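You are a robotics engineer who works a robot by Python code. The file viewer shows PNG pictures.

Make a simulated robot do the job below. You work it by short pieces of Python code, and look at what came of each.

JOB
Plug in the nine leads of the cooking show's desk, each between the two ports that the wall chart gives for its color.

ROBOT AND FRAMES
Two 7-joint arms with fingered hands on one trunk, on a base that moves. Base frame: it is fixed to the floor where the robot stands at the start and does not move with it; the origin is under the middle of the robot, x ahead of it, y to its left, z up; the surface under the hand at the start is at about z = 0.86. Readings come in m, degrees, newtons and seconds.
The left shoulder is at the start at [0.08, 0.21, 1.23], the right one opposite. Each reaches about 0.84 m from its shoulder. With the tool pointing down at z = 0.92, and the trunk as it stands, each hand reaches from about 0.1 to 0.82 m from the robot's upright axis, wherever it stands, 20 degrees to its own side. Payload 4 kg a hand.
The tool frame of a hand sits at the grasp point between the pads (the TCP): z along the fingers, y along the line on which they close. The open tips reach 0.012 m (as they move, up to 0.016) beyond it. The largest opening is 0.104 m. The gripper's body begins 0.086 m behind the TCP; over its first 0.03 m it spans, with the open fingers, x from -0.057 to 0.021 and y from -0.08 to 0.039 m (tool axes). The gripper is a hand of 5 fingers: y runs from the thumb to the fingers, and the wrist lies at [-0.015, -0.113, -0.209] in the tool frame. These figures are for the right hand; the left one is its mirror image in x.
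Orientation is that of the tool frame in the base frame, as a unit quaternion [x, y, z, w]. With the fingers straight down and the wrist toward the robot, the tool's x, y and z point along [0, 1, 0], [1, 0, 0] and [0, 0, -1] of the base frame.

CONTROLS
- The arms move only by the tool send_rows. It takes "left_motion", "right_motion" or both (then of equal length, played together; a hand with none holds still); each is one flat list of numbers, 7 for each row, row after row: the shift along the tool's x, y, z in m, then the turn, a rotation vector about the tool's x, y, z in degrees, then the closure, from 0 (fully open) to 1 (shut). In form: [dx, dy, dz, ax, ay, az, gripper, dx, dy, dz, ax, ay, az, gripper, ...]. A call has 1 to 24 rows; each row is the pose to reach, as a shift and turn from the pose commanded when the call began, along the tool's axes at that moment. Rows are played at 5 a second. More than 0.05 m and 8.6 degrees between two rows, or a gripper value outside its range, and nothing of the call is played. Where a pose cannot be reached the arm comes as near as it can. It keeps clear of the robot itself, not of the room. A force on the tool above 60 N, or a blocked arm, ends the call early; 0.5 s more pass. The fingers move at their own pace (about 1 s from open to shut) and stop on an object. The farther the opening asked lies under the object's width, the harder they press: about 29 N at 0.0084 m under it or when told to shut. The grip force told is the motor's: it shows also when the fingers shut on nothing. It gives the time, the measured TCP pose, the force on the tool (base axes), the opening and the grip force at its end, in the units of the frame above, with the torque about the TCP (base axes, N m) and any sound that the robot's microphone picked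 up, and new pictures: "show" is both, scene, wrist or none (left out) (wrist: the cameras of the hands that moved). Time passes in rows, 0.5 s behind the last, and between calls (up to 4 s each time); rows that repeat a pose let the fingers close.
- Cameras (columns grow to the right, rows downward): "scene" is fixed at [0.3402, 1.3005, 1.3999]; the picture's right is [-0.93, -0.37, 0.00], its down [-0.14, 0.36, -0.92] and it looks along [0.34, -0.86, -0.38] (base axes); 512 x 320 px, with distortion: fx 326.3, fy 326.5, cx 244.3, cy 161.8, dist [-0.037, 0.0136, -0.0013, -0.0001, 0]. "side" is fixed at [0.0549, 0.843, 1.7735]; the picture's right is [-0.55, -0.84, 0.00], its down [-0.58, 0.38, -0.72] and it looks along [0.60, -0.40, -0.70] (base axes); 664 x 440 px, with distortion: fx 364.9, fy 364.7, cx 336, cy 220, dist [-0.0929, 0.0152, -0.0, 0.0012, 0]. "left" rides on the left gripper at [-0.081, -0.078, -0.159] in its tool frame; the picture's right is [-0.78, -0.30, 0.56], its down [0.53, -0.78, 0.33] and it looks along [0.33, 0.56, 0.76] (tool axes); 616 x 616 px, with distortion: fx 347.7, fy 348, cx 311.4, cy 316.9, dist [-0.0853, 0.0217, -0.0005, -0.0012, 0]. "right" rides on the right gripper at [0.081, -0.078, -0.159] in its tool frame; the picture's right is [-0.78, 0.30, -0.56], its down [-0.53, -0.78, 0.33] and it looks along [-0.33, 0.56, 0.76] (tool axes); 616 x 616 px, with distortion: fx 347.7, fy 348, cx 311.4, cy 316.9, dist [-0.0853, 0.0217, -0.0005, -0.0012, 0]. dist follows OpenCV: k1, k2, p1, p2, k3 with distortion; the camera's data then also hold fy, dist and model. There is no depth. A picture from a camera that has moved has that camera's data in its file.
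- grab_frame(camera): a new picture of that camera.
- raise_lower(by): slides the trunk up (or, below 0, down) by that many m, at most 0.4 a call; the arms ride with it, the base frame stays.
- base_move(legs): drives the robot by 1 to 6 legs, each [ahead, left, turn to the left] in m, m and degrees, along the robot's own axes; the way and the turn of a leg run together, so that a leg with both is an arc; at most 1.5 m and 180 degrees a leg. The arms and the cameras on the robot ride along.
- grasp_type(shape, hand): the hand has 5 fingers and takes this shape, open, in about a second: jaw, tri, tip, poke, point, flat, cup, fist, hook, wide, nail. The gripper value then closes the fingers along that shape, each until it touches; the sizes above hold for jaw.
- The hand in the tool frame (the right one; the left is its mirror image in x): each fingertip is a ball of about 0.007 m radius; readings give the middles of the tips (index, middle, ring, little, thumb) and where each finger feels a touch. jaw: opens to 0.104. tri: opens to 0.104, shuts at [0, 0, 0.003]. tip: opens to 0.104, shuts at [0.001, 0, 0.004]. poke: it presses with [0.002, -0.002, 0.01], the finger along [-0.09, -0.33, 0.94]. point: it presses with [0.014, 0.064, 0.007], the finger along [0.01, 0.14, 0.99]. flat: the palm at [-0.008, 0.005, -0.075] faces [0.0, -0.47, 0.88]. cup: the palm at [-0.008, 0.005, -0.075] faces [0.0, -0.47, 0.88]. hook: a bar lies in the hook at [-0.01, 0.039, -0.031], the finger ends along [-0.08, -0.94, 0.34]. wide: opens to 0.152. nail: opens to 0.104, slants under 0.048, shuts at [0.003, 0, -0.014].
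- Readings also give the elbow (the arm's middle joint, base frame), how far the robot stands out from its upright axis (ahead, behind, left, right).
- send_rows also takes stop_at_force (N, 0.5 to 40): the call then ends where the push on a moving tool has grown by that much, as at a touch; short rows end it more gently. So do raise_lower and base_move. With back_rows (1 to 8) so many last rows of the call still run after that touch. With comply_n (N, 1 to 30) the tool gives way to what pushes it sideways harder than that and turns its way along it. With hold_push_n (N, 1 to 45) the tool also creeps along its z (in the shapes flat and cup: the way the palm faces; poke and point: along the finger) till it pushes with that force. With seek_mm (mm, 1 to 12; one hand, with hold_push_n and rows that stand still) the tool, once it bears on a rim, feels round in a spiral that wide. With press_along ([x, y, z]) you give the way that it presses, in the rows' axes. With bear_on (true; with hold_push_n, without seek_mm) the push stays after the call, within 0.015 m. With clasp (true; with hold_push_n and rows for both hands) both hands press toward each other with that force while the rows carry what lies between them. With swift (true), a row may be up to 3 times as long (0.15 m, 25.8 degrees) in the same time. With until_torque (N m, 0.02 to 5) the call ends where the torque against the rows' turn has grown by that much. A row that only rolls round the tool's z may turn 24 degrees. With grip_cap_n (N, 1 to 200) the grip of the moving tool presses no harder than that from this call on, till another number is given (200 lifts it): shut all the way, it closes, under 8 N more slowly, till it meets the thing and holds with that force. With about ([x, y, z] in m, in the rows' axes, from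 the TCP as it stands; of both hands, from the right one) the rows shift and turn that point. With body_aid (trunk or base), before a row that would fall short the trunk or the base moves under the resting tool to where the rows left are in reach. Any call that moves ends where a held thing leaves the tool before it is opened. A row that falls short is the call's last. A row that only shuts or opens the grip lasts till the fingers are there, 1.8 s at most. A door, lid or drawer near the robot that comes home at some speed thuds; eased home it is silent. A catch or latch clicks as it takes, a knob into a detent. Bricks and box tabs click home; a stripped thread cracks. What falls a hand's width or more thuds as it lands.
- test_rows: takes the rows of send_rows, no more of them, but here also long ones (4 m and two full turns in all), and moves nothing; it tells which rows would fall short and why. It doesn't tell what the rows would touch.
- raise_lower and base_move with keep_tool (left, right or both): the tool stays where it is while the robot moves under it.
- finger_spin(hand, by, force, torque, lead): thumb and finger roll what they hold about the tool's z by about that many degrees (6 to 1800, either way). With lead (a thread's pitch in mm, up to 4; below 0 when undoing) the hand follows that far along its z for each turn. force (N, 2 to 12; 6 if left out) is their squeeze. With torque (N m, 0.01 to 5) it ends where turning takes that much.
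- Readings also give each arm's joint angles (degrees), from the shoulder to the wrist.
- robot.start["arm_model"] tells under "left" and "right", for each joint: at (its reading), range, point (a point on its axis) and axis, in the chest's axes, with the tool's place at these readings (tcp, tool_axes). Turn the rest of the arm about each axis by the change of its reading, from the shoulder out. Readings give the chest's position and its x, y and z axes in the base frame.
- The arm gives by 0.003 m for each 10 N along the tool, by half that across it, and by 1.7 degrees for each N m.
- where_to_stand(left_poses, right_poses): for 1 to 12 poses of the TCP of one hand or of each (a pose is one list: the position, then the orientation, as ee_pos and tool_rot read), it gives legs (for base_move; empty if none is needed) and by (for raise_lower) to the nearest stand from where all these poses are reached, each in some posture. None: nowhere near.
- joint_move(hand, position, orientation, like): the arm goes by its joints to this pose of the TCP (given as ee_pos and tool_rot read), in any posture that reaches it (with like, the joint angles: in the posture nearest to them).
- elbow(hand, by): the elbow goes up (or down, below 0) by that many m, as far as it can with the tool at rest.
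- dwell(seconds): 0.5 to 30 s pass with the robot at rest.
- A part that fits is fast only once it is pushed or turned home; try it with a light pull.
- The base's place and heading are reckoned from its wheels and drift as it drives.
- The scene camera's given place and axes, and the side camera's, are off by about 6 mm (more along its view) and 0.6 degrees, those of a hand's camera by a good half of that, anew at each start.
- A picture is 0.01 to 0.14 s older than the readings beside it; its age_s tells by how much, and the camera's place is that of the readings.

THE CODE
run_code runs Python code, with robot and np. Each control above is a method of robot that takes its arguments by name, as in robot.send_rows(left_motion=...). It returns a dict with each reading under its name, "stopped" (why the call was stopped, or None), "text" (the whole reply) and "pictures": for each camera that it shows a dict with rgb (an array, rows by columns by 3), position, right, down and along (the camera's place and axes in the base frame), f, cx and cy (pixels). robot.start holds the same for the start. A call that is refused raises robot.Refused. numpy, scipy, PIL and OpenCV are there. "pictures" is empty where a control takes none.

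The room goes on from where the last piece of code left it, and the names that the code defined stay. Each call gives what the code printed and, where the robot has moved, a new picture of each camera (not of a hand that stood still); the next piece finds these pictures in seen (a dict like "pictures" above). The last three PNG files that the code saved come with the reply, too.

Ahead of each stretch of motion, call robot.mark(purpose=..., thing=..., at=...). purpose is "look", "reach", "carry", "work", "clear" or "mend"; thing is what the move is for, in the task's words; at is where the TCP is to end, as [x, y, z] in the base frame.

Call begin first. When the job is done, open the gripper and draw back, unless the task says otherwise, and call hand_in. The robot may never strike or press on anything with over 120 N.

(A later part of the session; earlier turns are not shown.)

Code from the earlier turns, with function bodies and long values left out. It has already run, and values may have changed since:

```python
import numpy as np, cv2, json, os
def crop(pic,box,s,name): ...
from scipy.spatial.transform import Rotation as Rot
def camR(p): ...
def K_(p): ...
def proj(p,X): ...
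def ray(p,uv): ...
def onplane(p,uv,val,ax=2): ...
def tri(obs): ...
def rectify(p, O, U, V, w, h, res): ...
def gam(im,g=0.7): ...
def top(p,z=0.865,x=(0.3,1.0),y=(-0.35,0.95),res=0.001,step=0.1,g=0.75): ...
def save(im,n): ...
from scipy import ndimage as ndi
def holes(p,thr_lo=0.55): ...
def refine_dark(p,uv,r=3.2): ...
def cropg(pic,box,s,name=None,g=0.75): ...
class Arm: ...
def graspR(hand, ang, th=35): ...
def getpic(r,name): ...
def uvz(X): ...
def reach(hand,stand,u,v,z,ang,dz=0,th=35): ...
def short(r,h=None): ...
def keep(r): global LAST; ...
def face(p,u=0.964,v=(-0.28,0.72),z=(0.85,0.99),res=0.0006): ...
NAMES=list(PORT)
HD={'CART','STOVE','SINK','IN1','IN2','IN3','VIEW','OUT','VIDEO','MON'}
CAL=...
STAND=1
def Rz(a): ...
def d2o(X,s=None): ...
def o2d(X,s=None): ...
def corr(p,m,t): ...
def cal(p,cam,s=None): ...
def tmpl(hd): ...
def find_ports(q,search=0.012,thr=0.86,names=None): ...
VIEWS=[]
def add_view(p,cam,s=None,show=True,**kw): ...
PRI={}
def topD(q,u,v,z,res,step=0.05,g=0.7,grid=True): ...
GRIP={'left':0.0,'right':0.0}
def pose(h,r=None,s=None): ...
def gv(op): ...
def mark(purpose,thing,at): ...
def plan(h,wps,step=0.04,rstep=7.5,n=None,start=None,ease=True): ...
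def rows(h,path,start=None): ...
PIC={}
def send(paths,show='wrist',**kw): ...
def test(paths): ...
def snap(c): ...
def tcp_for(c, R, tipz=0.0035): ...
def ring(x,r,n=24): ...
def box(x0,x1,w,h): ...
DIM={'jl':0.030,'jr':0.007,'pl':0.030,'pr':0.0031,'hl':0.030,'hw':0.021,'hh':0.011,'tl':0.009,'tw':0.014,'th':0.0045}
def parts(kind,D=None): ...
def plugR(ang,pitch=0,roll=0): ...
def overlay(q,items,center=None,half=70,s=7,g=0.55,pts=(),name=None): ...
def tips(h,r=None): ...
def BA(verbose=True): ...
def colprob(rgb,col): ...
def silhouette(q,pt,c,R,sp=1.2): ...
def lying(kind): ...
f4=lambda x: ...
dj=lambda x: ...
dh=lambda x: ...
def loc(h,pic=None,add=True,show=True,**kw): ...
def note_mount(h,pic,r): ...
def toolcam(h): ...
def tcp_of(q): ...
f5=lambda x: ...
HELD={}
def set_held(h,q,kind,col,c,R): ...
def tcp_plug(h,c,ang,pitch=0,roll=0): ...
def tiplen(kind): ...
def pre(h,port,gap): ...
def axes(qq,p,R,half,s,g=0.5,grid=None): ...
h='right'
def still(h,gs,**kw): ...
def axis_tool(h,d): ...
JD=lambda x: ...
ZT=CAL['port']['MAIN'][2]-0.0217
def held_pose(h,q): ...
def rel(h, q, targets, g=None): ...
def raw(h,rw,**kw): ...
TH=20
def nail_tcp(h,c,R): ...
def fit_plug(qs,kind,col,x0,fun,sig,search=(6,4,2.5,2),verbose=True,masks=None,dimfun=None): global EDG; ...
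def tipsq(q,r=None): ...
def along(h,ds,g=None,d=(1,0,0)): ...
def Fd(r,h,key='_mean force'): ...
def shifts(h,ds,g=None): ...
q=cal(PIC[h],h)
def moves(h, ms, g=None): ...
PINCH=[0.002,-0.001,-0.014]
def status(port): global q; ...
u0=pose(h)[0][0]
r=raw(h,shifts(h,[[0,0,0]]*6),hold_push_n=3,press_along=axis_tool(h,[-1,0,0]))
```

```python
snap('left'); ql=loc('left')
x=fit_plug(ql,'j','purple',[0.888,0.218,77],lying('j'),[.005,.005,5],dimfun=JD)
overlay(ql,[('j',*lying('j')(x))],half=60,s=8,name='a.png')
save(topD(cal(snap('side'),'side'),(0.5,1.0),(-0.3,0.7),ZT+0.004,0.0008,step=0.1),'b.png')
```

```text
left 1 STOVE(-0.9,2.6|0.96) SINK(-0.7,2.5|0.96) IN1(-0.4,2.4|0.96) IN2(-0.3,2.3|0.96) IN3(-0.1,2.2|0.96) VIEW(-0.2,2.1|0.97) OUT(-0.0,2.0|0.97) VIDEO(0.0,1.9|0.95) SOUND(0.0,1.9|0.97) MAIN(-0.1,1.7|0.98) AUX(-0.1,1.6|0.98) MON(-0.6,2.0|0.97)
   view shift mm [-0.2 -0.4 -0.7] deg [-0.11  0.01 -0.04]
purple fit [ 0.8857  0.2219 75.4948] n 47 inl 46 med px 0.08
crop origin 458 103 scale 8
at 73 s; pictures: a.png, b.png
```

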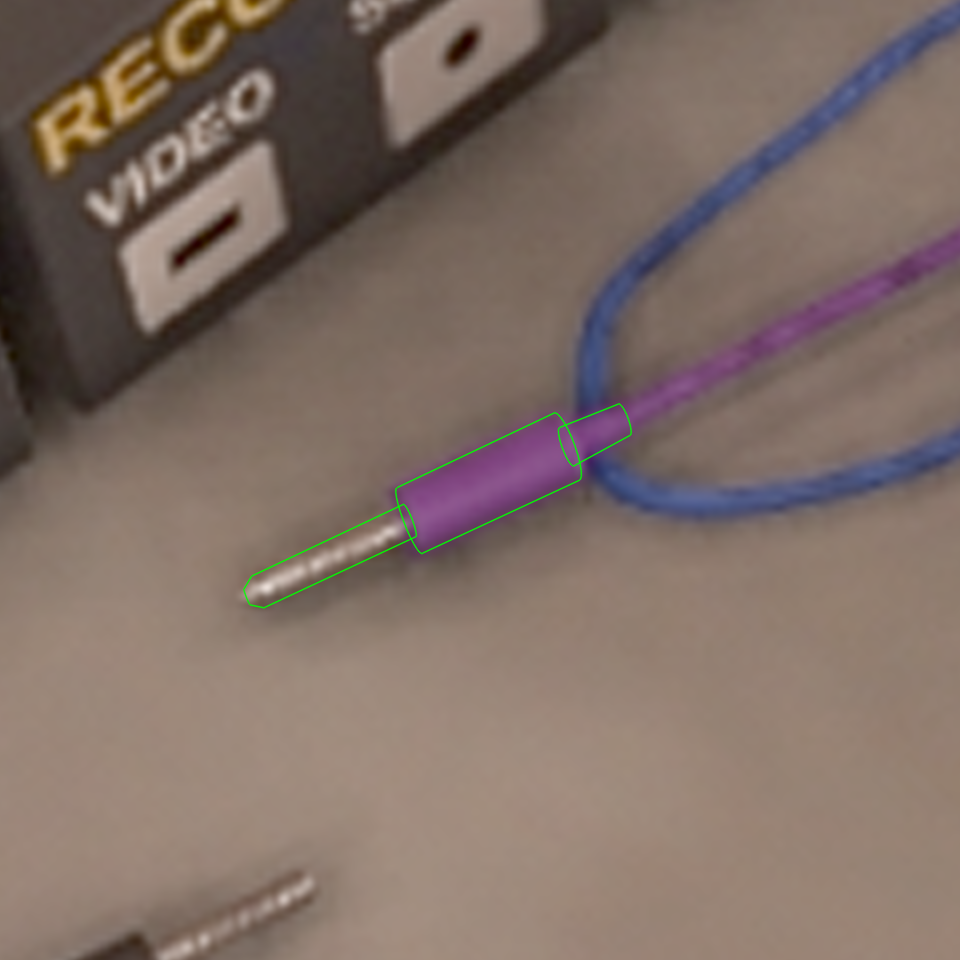

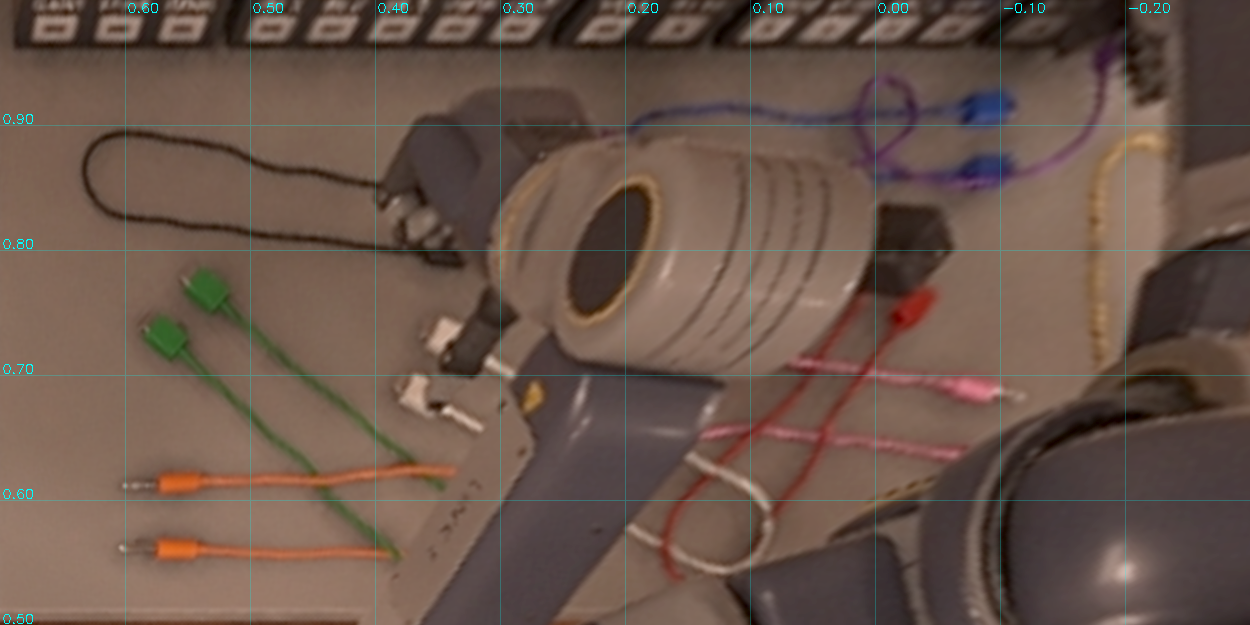

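```python
TH=14; c,Rp=lying('j')(x); Rg=graspR(h,x[2],TH); tg=nail_tcp(h,c,Rg); g=gv(0.024)
p,R=pose(h)
mark('clear','purple lead',p+[-0.03,0,0.05])
pth=[(p,R,g),(p,R,g),(p+[-0.002,0,0.006],R,g),(p+[-0.012,0,0.025],R,g),(p+[-0.035,0.003,0.055],R,g)]
send({h:pth},show='wrist'); V1=PIC[h]
pth=plan(h,[(np.array([0.87,-0.05,0.965]),graspR(h,15,TH)),(tg+[-0.01,-0.05,0.085],graspR(h,65,TH)),(tg+[0,0,0.035],Rg,gv(0.022))])
mark('reach','purple lead',tg)
r=send({h:pth}); print(r['right_fingertips'])
q=loc(h); BA(); q=loc(h,add=False)
x=fit_plug(q,'j','purple',x,lying('j'),[.005,.005,5],dimfun=JD)
overlay(q,[('j',*lying('j')(x))],half=90,s=6,pts=tipsq(q),name='a.png'); save(gam(V1['rgb'],0.6),'b.png')
```

```text
right t 75.8 pos [0.9274, 0.0756, 0.9259] F [1.0, -0.1, -0.4] M [-0.03, -0.02, 0.02] open 0.0248 grip 0.0 q [-19.0, 39.0, 17.5, 68.5, -49.8, -93.4, 90.3] elb [0.5627, 0.096, 1.0273]
  stopped: None {"right joints allow a turn about the tool's z of": [90.0, -260.0]}
   D [ 0.9121 -0.1615  0.9259] err mm [-3.4 -0.7 -0.6] deg [ 0.2 -0.3 -0.3] rows 5
right t 78.8 pos [0.8052, 0.4418, 0.8881] F [-0.1, 0.3, 0.2] M [-0.02, -0.02, -0.01] open 0.0223 grip 0.0 q [-41.0, 38.4, 1.1, 60.5, -24.6, -67.5, 61.7] elb [0.5196, 0.1361, 1.0186]
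  stopped: None {"right joints allow a turn about the tool's z of": [60.0, -130.0]}
   D [0.8886 0.2238 0.8881] err mm [1.2 0.9 0.2] deg [-0.2  0.2 -0.1] rows 13
[[0.0029, 0.0183, -0.0139], [-0.0082, -0.004, -0.0473], [-0.0253, -0.0074, -0.055], [-0.036, -0.0082, -0.0621], [0.0017, -0.0192, -0.0151]]
right 1 VIEW(-0.1,-0.4|0.97) OUT(-0.0,-0.4|0.97) VIDEO(-0.1,-0.5|0.98)
   view shift mm [-0.   0.   0.4] deg [ 0.02 -0.   -0.03]
left mount mm [ 0.5 -2.3  0.4] deg [ 0.03 -0.09 -0.21] sd [1.2 1.2 1.3] [0.12 0.1  0.08]
right mount mm [ 0.9  2.5 -5.3] deg [-0.02  0.2   0.36] sd [0.4 0.6 0.8] [0.09 0.07 0.08]
stand 1 [ 0.0038 -0.0032] 14.93 sd [0.0006 0.0012 0.0015] port z 0.8831 0.0008 MON z 0.963
rms px [0.01, 0.02, 0.01, 0.0, 0.02, 0.03, 0.02, 0.02] view d mm [0.9, 0.9, 0.7, 1.1, 0.9, 1.2, 0.6, 0.4]
right 1 VIEW(-0.1,-0.3|0.97) OUT(-0.0,-0.3|0.97) VIDEO(-0.0,-0.4|0.98)
   view shift mm [-0.1  0.   0.4] deg [ 0.01  0.   -0.02]
purple fit [ 0.8869  0.2214 75.2929] n 62 inl 50 med px 0.22
crop origin 206 299 scale 6
at 79 s; pictures: scene, right, side, a.png, b.png
```

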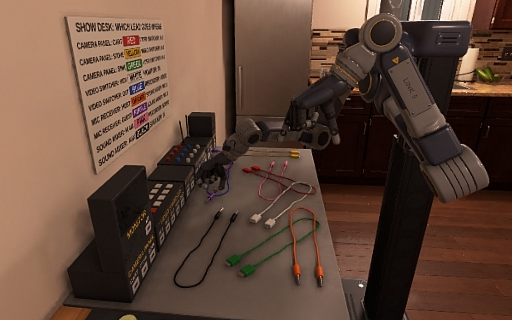

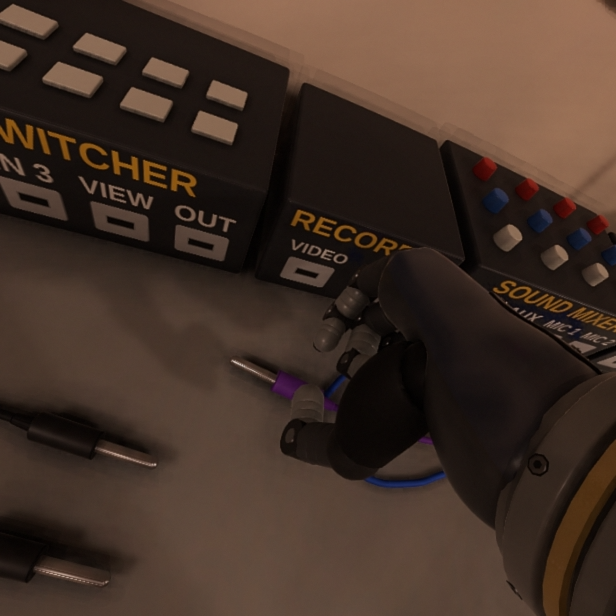

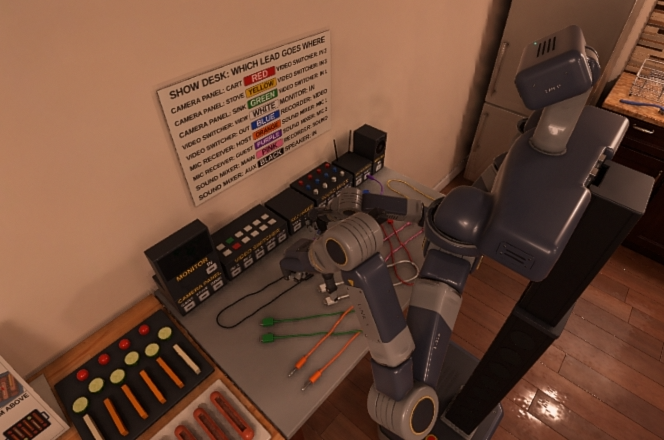

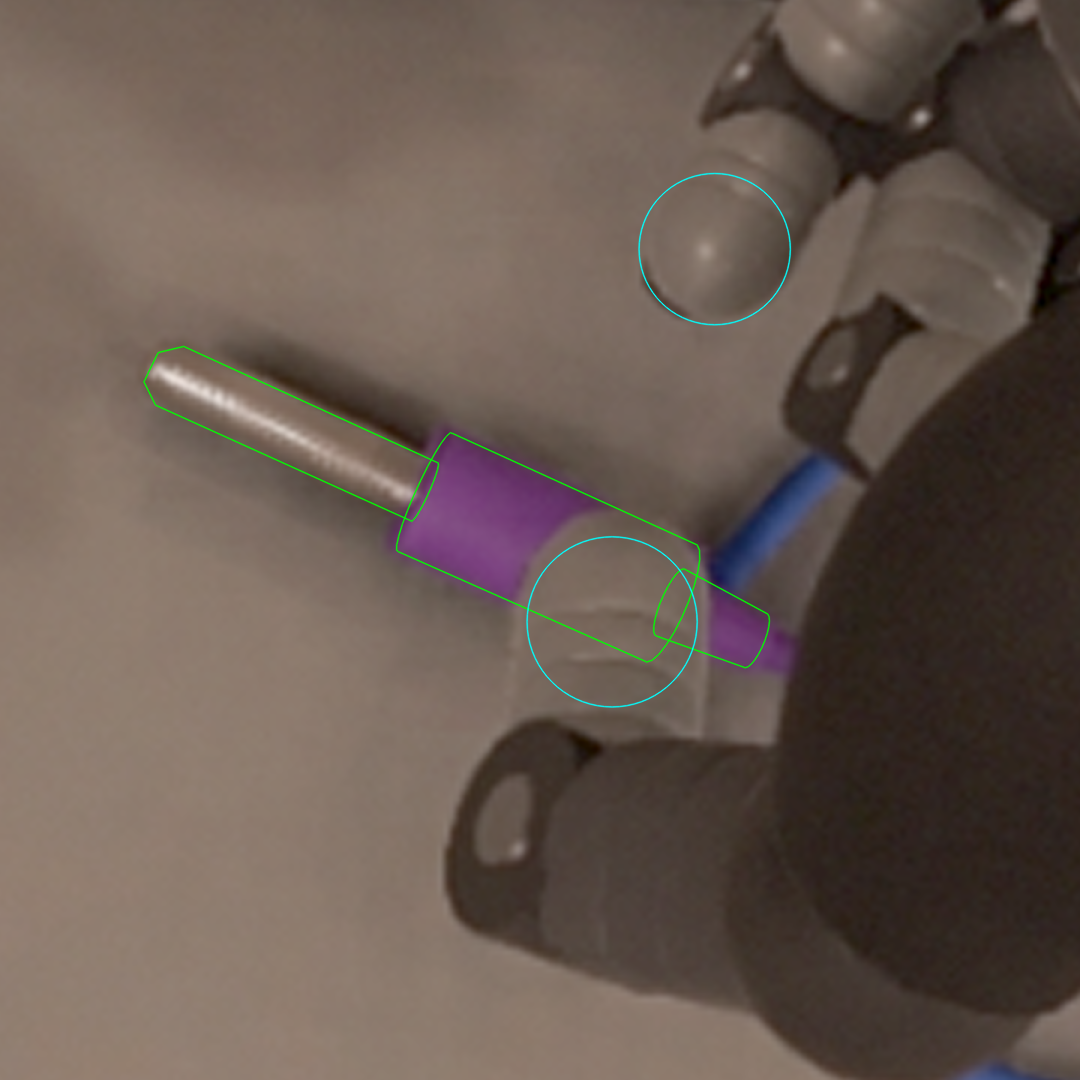

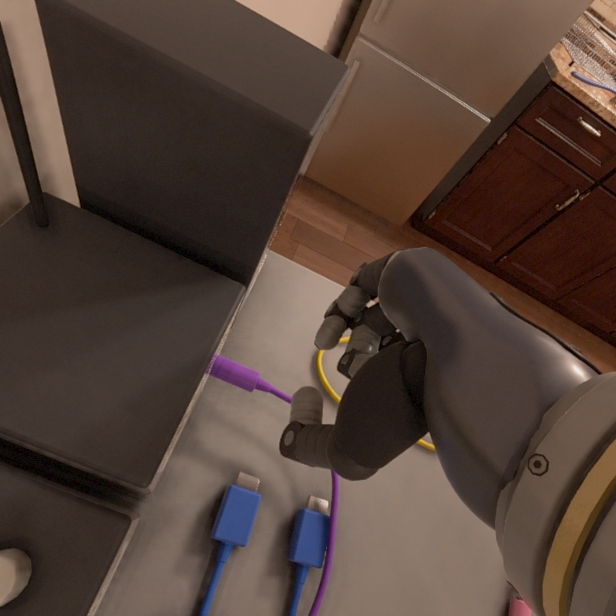

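```python
c,Rp=lying('j')(x); Rg=graspR(h,x[2],TH); d=Rp[:,0]; tg=nail_tcp(h,c-d*0.001,Rg)+Rg@np.array([0,-0.001,0]); g=gv(0.022); st=tcp_of(q)
pth=plan(h,[(tg+[0,0,0.014],Rg,g),(tg+[0,0,0.003],Rg,g)],step=0.012,start=st)
r=raw(h,rows(h,pth,start=st)); qa=loc(h)
xa=fit_plug(qa,'j','purple',x,lying('j'),[.005,.005,5],dimfun=JD); p,R=tcp_of(qa); print('plug in tool',R.T@(lying('j')(xa)[0]-p))
r=still(h,[g,g,g,1,1,1],hold_push_n=3,press_along=axis_tool(h,[0,0,-1]),grip_cap_n=14)
q=loc(h); p,R=tcp_of(q); print(p)
snap('left'); ql=loc('left',show=False)
xg=fit_plug(q,'j','purple',[xa[0],xa[1],ZT+0.0067,xa[2],0],f5,[.004,.004,.0005,5,0.7],search=(4,2,1.5),dimfun=JD)
set_held(h,q,'j','purple',*f5(xg))
a=overlay(q,[('j',*f5(xg))],half=80,s=6,pts=tipsq(q),g=0.5); b=overlay(ql,[('j',*f5(xg))],half=40,s=12,pts=tipsq(q),g=0.6); save(np.hstack([a,b]),'a.png')
```

```text
right t 80.3 pos [0.8051, 0.4397, 0.855] F [-0.1, -0.3, 0.0] M [0.01, 0.02, 0.0] open 0.0223 grip 0.0 q [-40.7, 36.8, 0.9, 56.7, -25.5, -62.5, 64.2] elb [0.5158, 0.1313, 1.0127]
  stopped: None {"right joints allow a turn about the tool's z of": [60.0, -120.0]}
   D [0.8884 0.2215 0.855 ] F desk [-0.2 -0.3  0. ]
right 1 VIEW(0.0,0.4|0.95) OUT(0.1,0.3|0.95) VIDEO(0.2,0.2|0.95) MIC1(0.8,-0.1|0.97)
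   view shift mm [-0.3  0.1 -0. ] deg [-0.01  0.08 -0.04]
purple fit [ 0.8866  0.2209 74.7278] n 109 inl 74 med px 0.33
plug in tool [ 0.0025 -0.0005 -0.011 ]
right t 83.2 pos [0.8053, 0.4387, 0.8519] F [-0.1, -1.1, 3.2] M [-0.04, -0.01, 0.0] open 0.0085 grip 14.3 q [-40.7, 36.7, 0.9, 56.2, -25.7, -62.0, 64.6] elb [0.5187, 0.1293, 1.0182]
  stopped: None {'left_mean force': [0.04, 0.08, -0.12], 'right_mean force': [0.12, -0.05, 2.09], 'right_touch': [[0.0029, 0.0064, -0.0131], None, None, None, [0.0028, -0.0078, -0.0153]], "right joints allow a turn about the tool's z of": [50.0, -120.0]}
   D [0.8883 0.2204 0.8519] tips [0.0049, 0.0092, -0.0139] [0.0033, -0.0134, -0.0162]
right 1 VIEW(-0.1,0.6|0.95) OUT(0.1,0.5|0.95) VIDEO(0.2,0.4|0.96) AUX(0.9,0.4|0.93) MIC1(1.3,0.1|0.97)
   view shift mm [-0.4  0.2 -0.1] deg [-0.03  0.09 -0.02]
[0.8869 0.2212 0.8535]
purple fit [ 0.8869  0.2216  0.8677 78.3846 -0.0581] n 88 inl 74 med px 0.18
in hand: centre [  3.7  -0.1 -13.7] skew yaw,pitch(-up),roll [ 3.2 -0.   0. ]
crop origin 233 287 scale 6
crop origin 477 122 scale 12
at 83 s; pictures: scene, right, side, a.png
```

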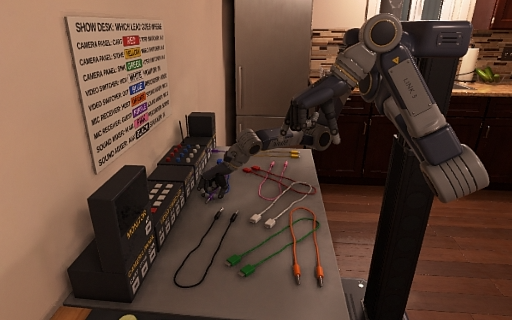

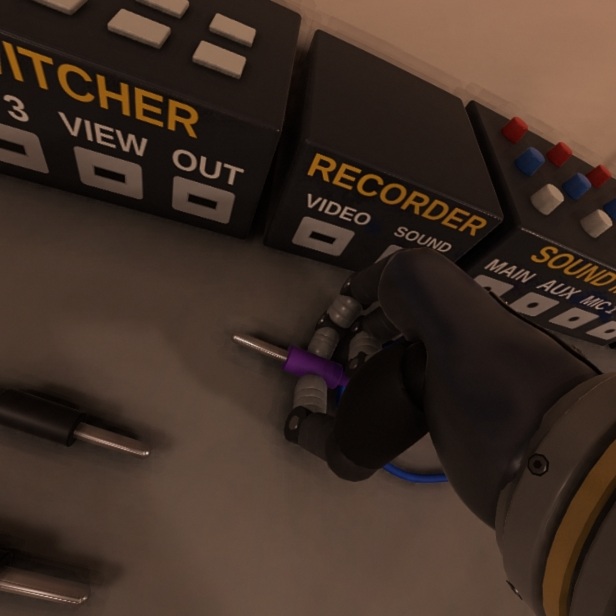

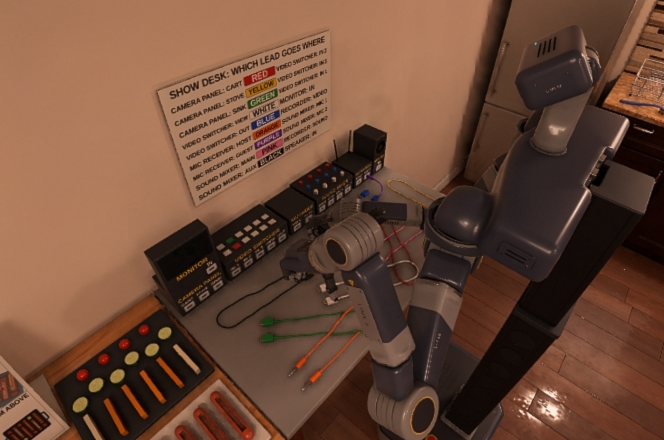

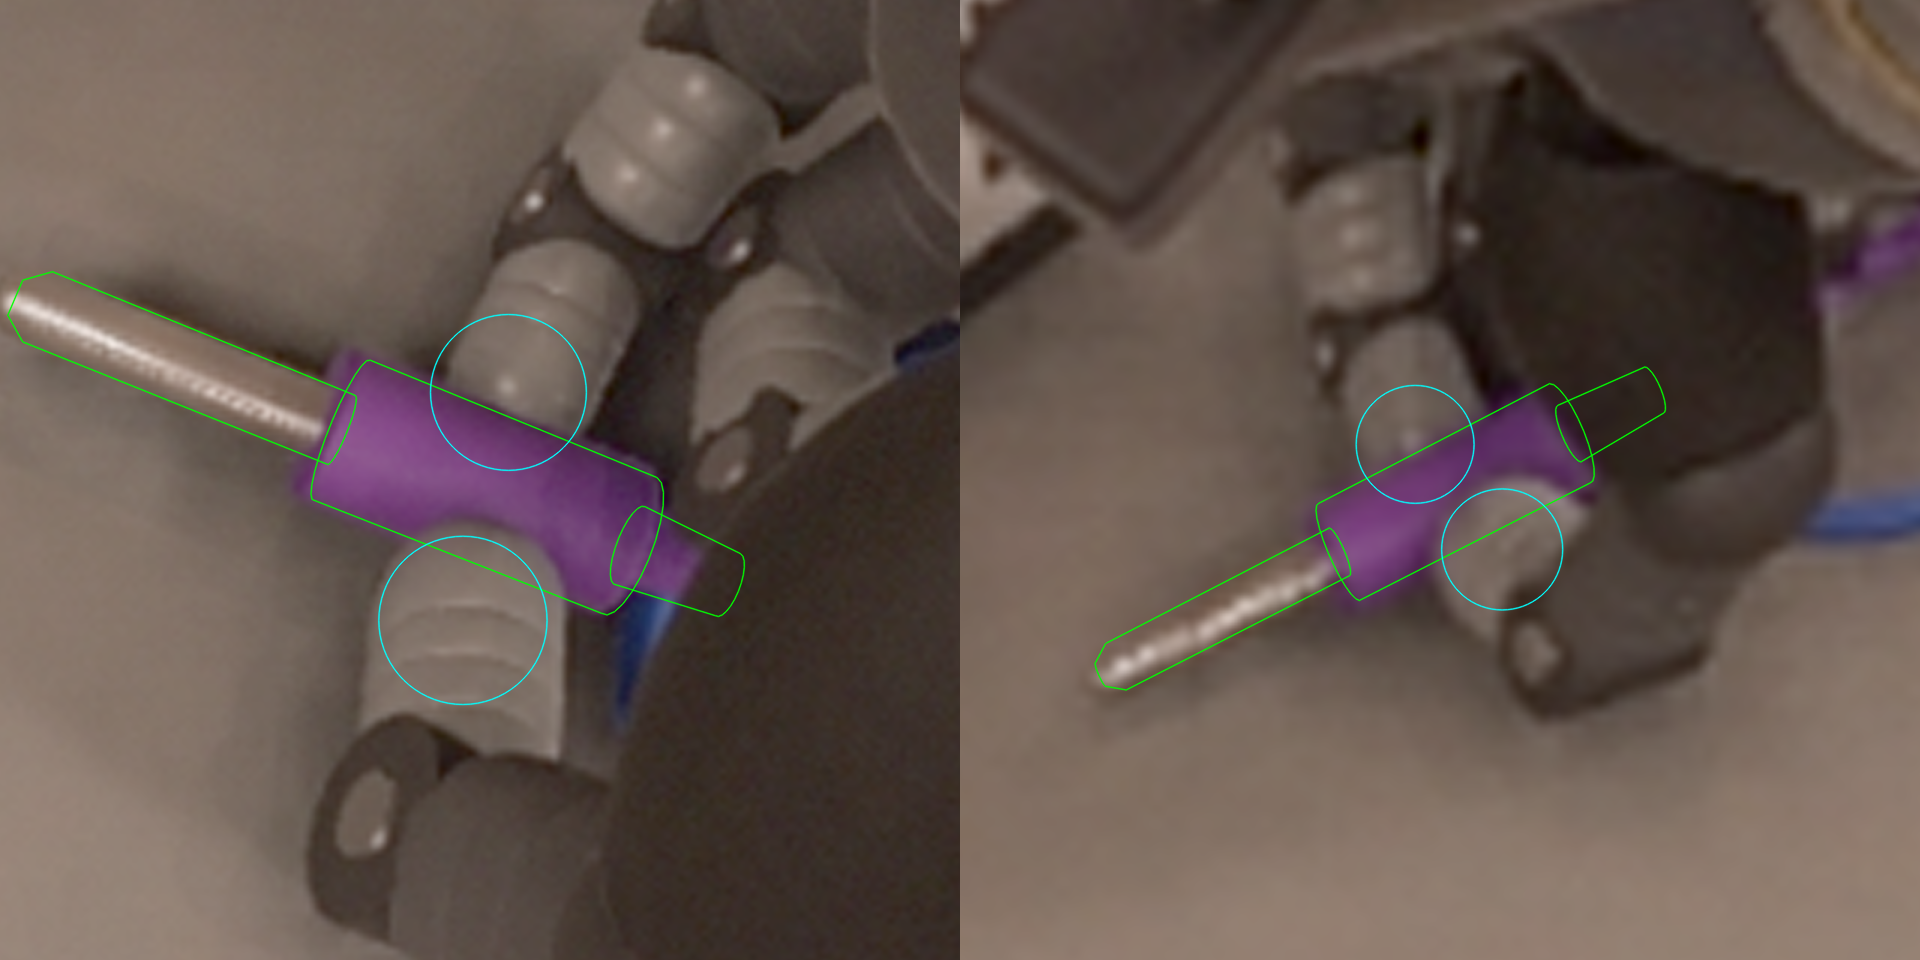

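```python
DIM.update(jl=0.0295,pl=0.0295); JD=lambda x:dict(DIM,jl=0.030,jr=0.0067)
def port_patch(q,k,ss=4,mg=9):
    X=CAL['port'][k]; cs=proj(q,X+np.array([[0,a,b] for a in(-.021,.021) for b in(-.017,.0145)])); H,Wd=q['rgb'].shape[:2]
    x0,y0=np.floor(cs.min(0)).astype(int)-mg; x1,y1=np.ceil(cs.max(0)).astype(int)+mg
    if cs.min()<3 or cs[:,0].max()>Wd-4 or cs[:,1].max()>H-4 or q['position'][0]>X[0]-0.012: return None
    def poly(pts):
        m=np.zeros(((y1-y0)*ss,(x1-x0)*ss),np.uint8); uv=(proj(q,X+pts)-[x0,y0]+0.5)*ss-0.5
        cv2.fillPoly(m,[np.round(uv*16).astype(np.int32)],255,cv2.LINE_AA,4); return m.astype(np.float32)/255
    rect=lambda a,b,b2=None:np.array([[0,-a,-b],[0,a,-b],[0,a,b2 or b],[0,-a,b2 or b]])
    t=np.linspace(0,2*np.pi,24,endpoint=False)
    pl=poly(rect(0.0163,0.0121)); ho=poly(rect(0.0076,0.0027) if k in HD else np.c_[0*t,0.0037*np.cos(t),0.0037*np.sin(t)]); mk=poly(rect(0.0205,0.0165,0.0142))
    return (x0,y0,ss,pl,ho,mk)
def find_ports2(q,names=None,thr=0.9,search=5):
    out={}; G=q['rgb'].astype(np.float32).mean(2)
    for k in names or NAMES:
        pp=port_patch(q,k)
        if pp is None: continue
        x0,y0,ss,pl,ho,mk=pp; pl=cv2.GaussianBlur(pl,(0,0),0.75*ss); ho=cv2.GaussianBlur(ho,(0,0),0.75*ss)
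        yy,xx=np.nonzero(mk[ss//2::ss,ss//2::ss]>0.5)
        if len(yy)<40: continue
        fy,fx=yy*ss+ss//2,xx*ss+ss//2; px=(fx+0.5)/ss-0.5+x0; py=(fy+0.5)/ss-0.5+y0
        A=np.c_[np.ones(len(yy)),pl[fy,fx],ho[fy,fx],pl[fy,fx]*(px-px.mean())/10,pl[fy,fx]*(py-py.mean())/10]; Q_,_=np.linalg.qr(A); Ap=np.linalg.pinv(A)
        def sc(d):
            b=ndi.map_coordinates(G,[py+d[1],px+d[0]],order=1,mode='nearest'); co=Ap@b
            if co[1]<=8 or co[2]>=0: return 1.0
            e=b-Q_@(Q_.T@b); return float(e@e/max(((b-b.mean())**2).sum(),1e-6))
        gs=[(sc((a,b)),a,b) for a in range(-search,search+1) for b in range(-search,search+1)]; s0,a,b=min(gs)
        if s0>0.5: continue
        from scipy.optimize import minimize
        o=minimize(sc,[a,b],method='Nelder-Mead',options=dict(xatol=0.01,fatol=1e-5,initial_simplex=np.array([[a,b],[a+.4,b],[a,b+.4]])))
        if np.sqrt(1-o.fun)>=thr: out[k]=(proj(q,CAL['port'][k])+o.x,o.x,float(np.sqrt(1-o.fun)))
    return out
DONE={'GUEST'}
def add_view(p,cam,s=None,show=True,thr=0.93,search=5,names=None):
    s=STAND if s is None else s
    if cam in('side','scene'): s=0
    f=find_ports2(cal(p,cam,s),names=[k for k in (names or NAMES) if k not in DONE],thr=thr,search=search)
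    v={'p':{k:x for k,x in p.items() if k!='rgb'},'cam':cam,'s':s,'obs':{k:x[0] for k,x in f.items()}}
    if show: print(cam,s,' '.join('%s(%.1f,%.1f|%.2f)'%(k,x[1][0],x[1][1],x[2]) for k,x in f.items()))
    VIEWS.append(v); return v
# drop the earlier grazing views, whose matches were biased
VIEWS[:]=[v for v in VIEWS if not(v['cam']=='right' and cal(v['p'],'right',v['s'])['position'][0]>0.915)]
PRI.clear(); BA(); ZT=0.861
q=loc(h,add=False); ql=loc('left',add=False)
xg=fit_plug(q,'j','purple',[xa[0],xa[1],ZT+0.0067,xa[2]+3,0],f5,[.004,.004,.0005,5,0.7],search=(4,2,1.5),dimfun=JD)
set_held(h,q,'j','purple',*f5(xg)); G0=PIC[h]
```

```text
left mount mm [ 0.3 -2.5  0.8] deg [ 0.06 -0.08 -0.23] sd [1.2 1.2 1.3] [0.12 0.1  0.09]
right mount mm [ 0.8  2.7 -4.9] deg [0.01 0.23 0.34] sd [0.4 0.6 1.1] [0.09 0.06 0.08]
stand 1 [ 0.0044 -0.0037] 14.96 sd [0.0009 0.0013 0.0016] port z 0.8827 0.0014 MON z 0.9625
rms px [0.01, 0.02, 0.01, 0.02, 0.01, 0.03, 0.04, 0.02] view d mm [1.0, 0.7, 0.8, 0.8, 0.5, 0.1, 0.3, 0.8]
right 1 VIEW(0.1,-0.5|0.99) OUT(0.2,-0.5|0.99) VIDEO(0.1,-0.5|0.99) AUX(-0.4,-0.4|0.95) MIC1(-0.5,-0.3|0.99)
   view shift mm [-0.3  0.2 -0.1] deg [-0.02  0.07 -0.01]
left 1 STOVE(0.5,0.7|0.99) SINK(0.5,0.7|0.99) IN1(0.5,0.7|0.99) IN2(0.6,0.7|0.99) IN3(0.6,0.7|0.99) VIEW(0.6,0.7|0.99) OUT(0.7,0.7|0.99) MON(0.5,0.7|0.98)
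   view shift mm [0.7 0.  0.3] deg [ 0.05 -0.04 -0.03]
purple fit [ 0.8865  0.2214  0.8677 78.3004 -0.0995] n 81 inl 70 med px 0.17
in hand: centre [  3.2  -0.1 -13.8] skew yaw,pitch(-up),roll [3.1 0.  0. ]
at 83 s; pictures: none, as the robot has not moved
```

```python
st=tcp_of(q); c0=f5(xg)[0]; ZOFF=0.0007
def pre(h,port,gap): return CAL['port'][port]+np.array([-tiplen(HELD[h]['kind'])-gap,0,ZOFF])
pth=[(st[0]+np.array([0,0,z_]),st[1],1.0) for z_ in (0.007,0.018,0.034)]
wps=[tcp_plug(h,[0.875,0.15,0.935],55),tcp_plug(h,[0.865,0.02,0.93],15),tcp_plug(h,pre(h,'MIC2',0.05)+[0,0.006,0.015],2),tcp_plug(h,pre(h,'MIC2',0.035),0)]
pth+=plan(h,wps,step=0.04,start=pth[-1][:2]); print(len(pth))
mark('carry','purple lead',wps[-1][0]); r=raw(h,rows(h,pth,start=st))
q=loc(h); c,Rp=held_pose(h,q); print('depth,v,z',((c-pre(h,'MIC2',0))*1e3).round(1),Rot.from_matrix(Rp).as_euler('ZYX',degrees=True).round(1))
overlay(q,[('j',c,Rp)],center=c+np.array([0.035,0,0]),half=100,s=6,pts=[(CAL['port']['MIC2'],0.0005)]+tipsq(q),name='a.png',g=0.5);
```

```text
15
right t 86.7 pos [0.8726, 0.182, 0.8637] F [0.6, 0.5, -0.6] M [-0.04, -0.01, 0.0] open 0.0089 grip 6.8 q [-31.2, 37.1, 14.2, 58.9, -47.7, -96.2, 111.8] elb [0.5362, 0.1153, 1.0216]
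  stopped: None {'right_touch': [[0.0029, 0.0059, -0.0141], None, None, None, [0.003, -0.008, -0.0148]], "right joints allow a turn about the tool's z of": [80.0, -280.0]}
   D [ 0.8867 -0.0447  0.8637] F desk [ 0.7  0.3 -0.6]
right 1 AUX(-0.6,4.6|0.98) MIC1(-0.4,3.3|0.96) MIC2(-0.4,2.3|0.97) HOST(0.3,0.6|0.96) SPK(-0.4,1.5|0.97)
   view shift mm [ 0.6 -0.9 -0.4] deg [0.1  0.08 0.09]
depth,v,z [-30.7   0.7  -3.6] [0.2 0.2 0. ]
crop origin 152 242 scale 6
at 87 s; pictures: scene, right, side, a.png
```

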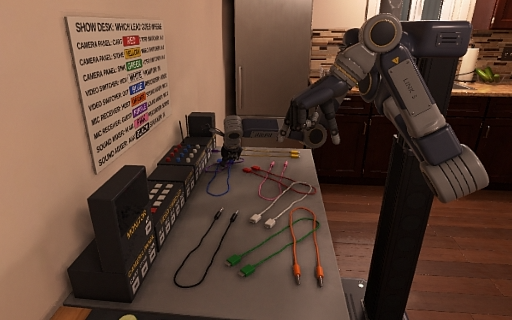

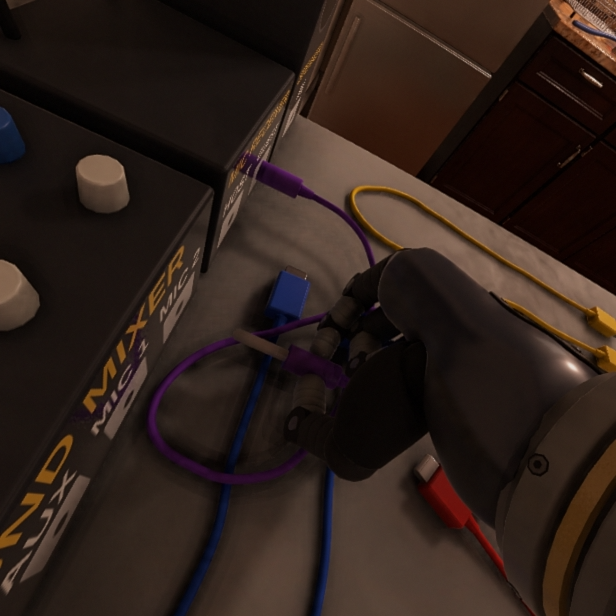

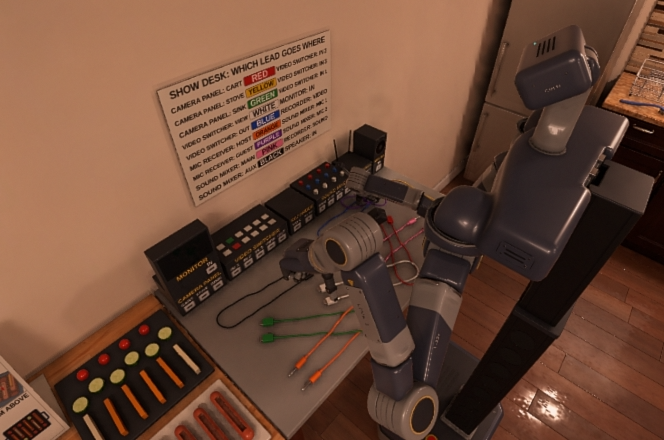

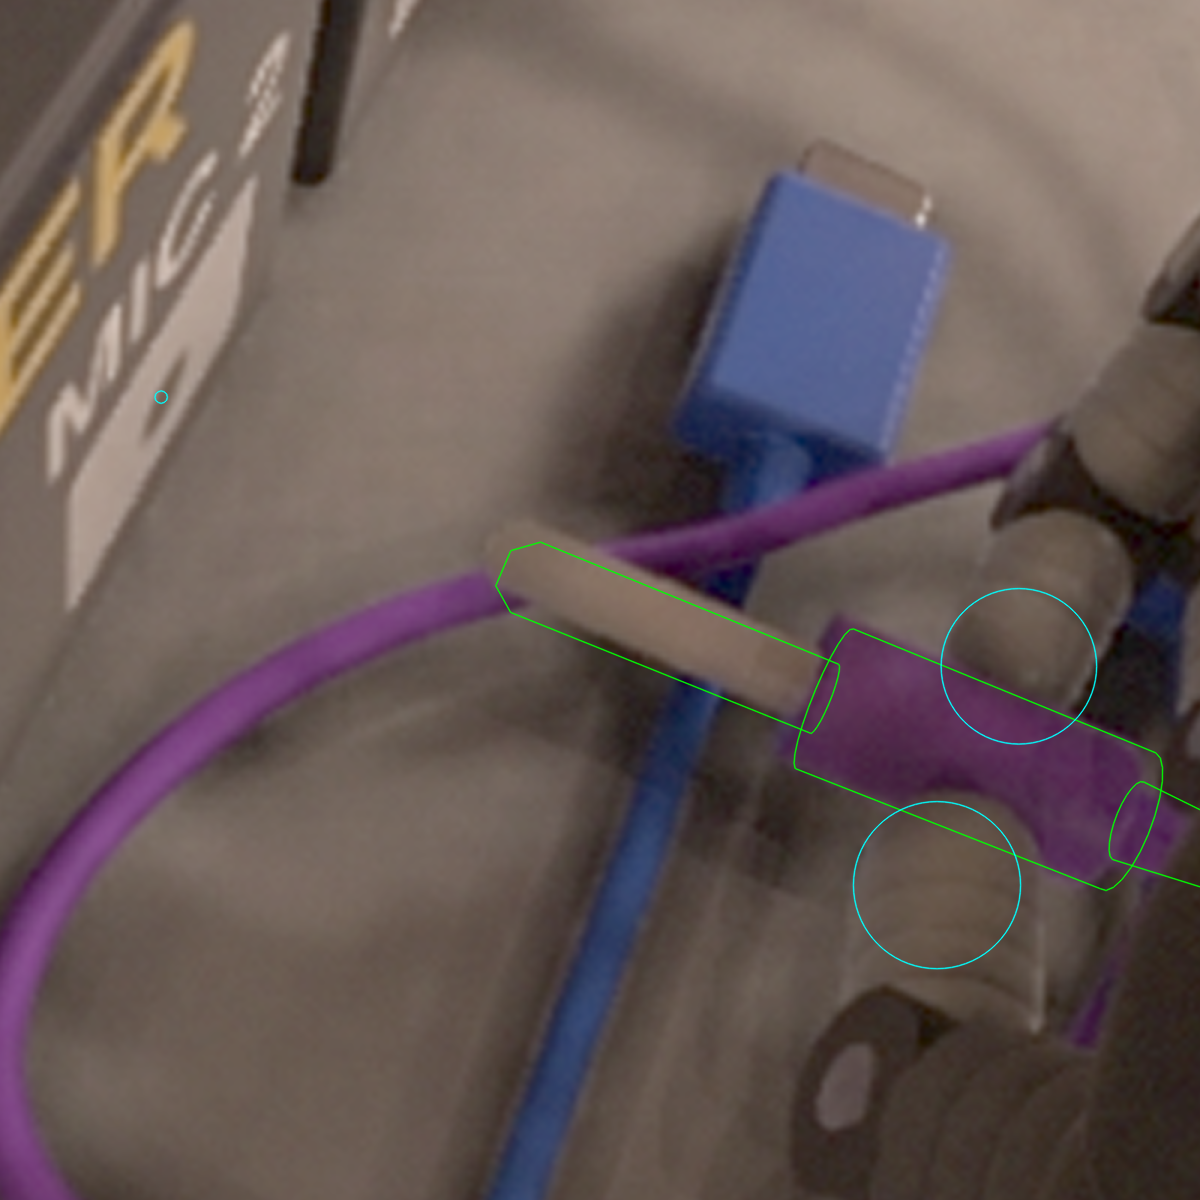

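```python
def toolq(h,pic):
    t,R=toolcam(h); q=dict(pic); q.update(position=t,right=R[:,0],down=R[:,1],along=R[:,2],h=h); return q
def strip(h,pic,c=None,R=None,x=(-0.02,0.052),w=0.014,res=0.00005,g=0.5):
    H=HELD[h]; c=H['c'] if c is None else c; R=H['R'] if R is None else R; qt=toolq(h,pic)
    ax=R[:,0]; vd=c+ax*0.02-qt['position']; s=np.cross(ax,vd); s/=np.linalg.norm(s)
    if s@np.array([0,1,0])>0: s=-s
    n=int((x[1]-x[0])/res); m=int(2*w/res)
    im=gam(rectify(qt,c+ax*x[1]-s*w,-ax,s,n,m,res),g).copy()
    for mm in range(int(x[0]*1000),int(x[1]*1000)+1,5 if False else 1):
        i=int((x[1]-mm/1000)/res); cv2.line(im,(i,m//2-(8 if mm%5==0 else 3)),(i,m//2+(8 if mm%5==0 else 3)),(0,255,0),1)
        if mm%5==0: cv2.putText(im,str(mm),(i-8,20),0,0.5,(0,255,0),1)
    for mm in range(-int(w*1000),int(w*1000)+1):
        j=int((w+mm/1000)/res); cv2.line(im,(0,j),(14 if mm%5==0 else 6,j),(0,255,0),1)
    return im
save(np.vstack([strip(h,G0),strip(h,PIC[h])]),'a.png')
```

```text
at 87 s; pictures: a.png
```

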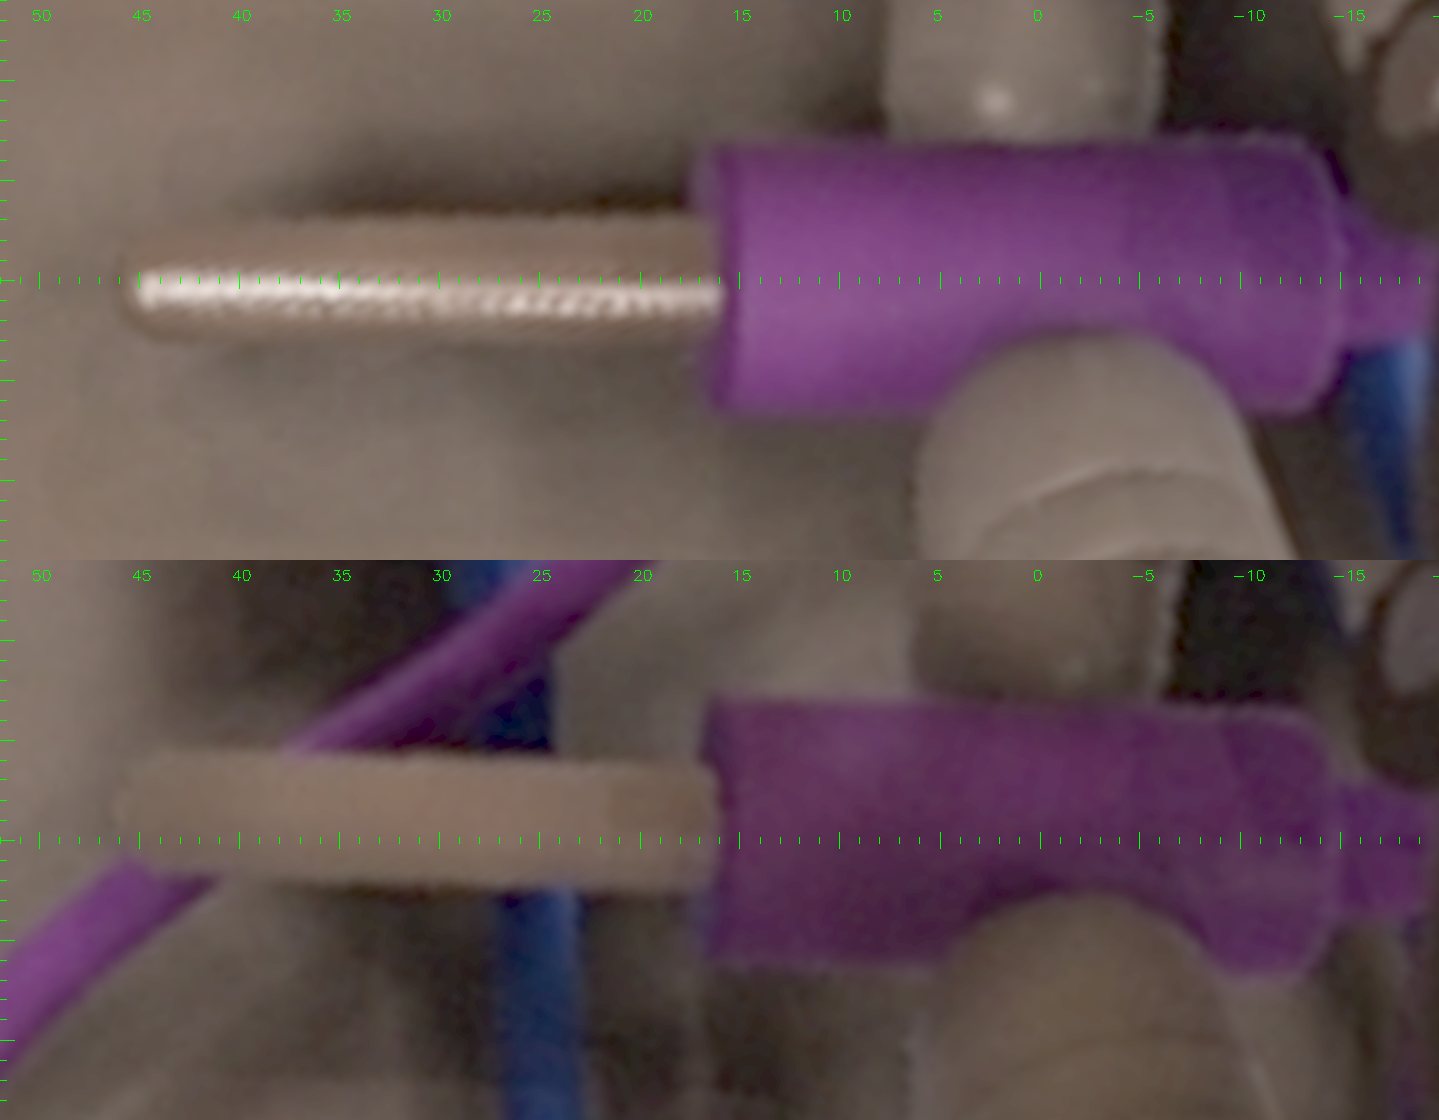

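```python
DIM.update(jl=0.030,pl=0.030)
def tweak(h,dx=0,dy=0,dz=0,yaw=0,pitch=0):
    H=HELD[h]; H['c']=H['c']+H['R']@np.array([dx,dy,dz]); H['R']=H['R']@plugR(yaw,pitch)
tweak(h,dx=0.0012,yaw=-2.0)
tg=[tcp_plug(h,pre(h,'MIC2',gp),0) for gp in (0.024,0.016,0.010,0.005,0.001,-0.002,-0.005,-0.008,-0.011,-0.014,-0.017,-0.020)]
mark('work','purple lead',tcp_plug(h,pre(h,'MIC2',-0.03),0)[0])
r=raw(h,rel(h,q,tg),stop_at_force=4); status('MIC2'); note_mount(h,PIC[h],r)
save(strip(h,PIC[h]),'b.png')
```

```text
right t 89.8 pos [0.9128, 0.1937, 0.8681] F [0.1, 0.4, 0.4] M [-0.01, -0.01, 0.03] open 0.0088 grip 11.1 q [-27.5, 44.4, 13.4, 48.0, -48.5, -91.2, 112.0] elb [0.5625, 0.13, 1.0402]
  stopped: stopped in row 12 (right hand): the force on the tool changed by as much as was asked; the commanded pose now lies on the row's line, as far along as the tool got {'right_touch': [[0.0028, 0.0066, -0.0142], None, None, None, [0.0028, -0.0081, -0.0155]], "right joints allow a turn about the tool's z of": [50.0, -240.0], 'stopped in row 12 (right hand)': "the force on the tool changed by as much as was asked; the commanded pose now lies on the row's line, as far along as the tool got"}
   D [ 0.9285 -0.0438  0.8681] F desk [0.2 0.4 0.4]
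depth,v,z [12.6  1.3  0.6] hand rot [ 0.1 -0.3 -1.2]
crop origin 206 276 scale 6
at 90 s; pictures: scene, right, side, a.png, b.png
```

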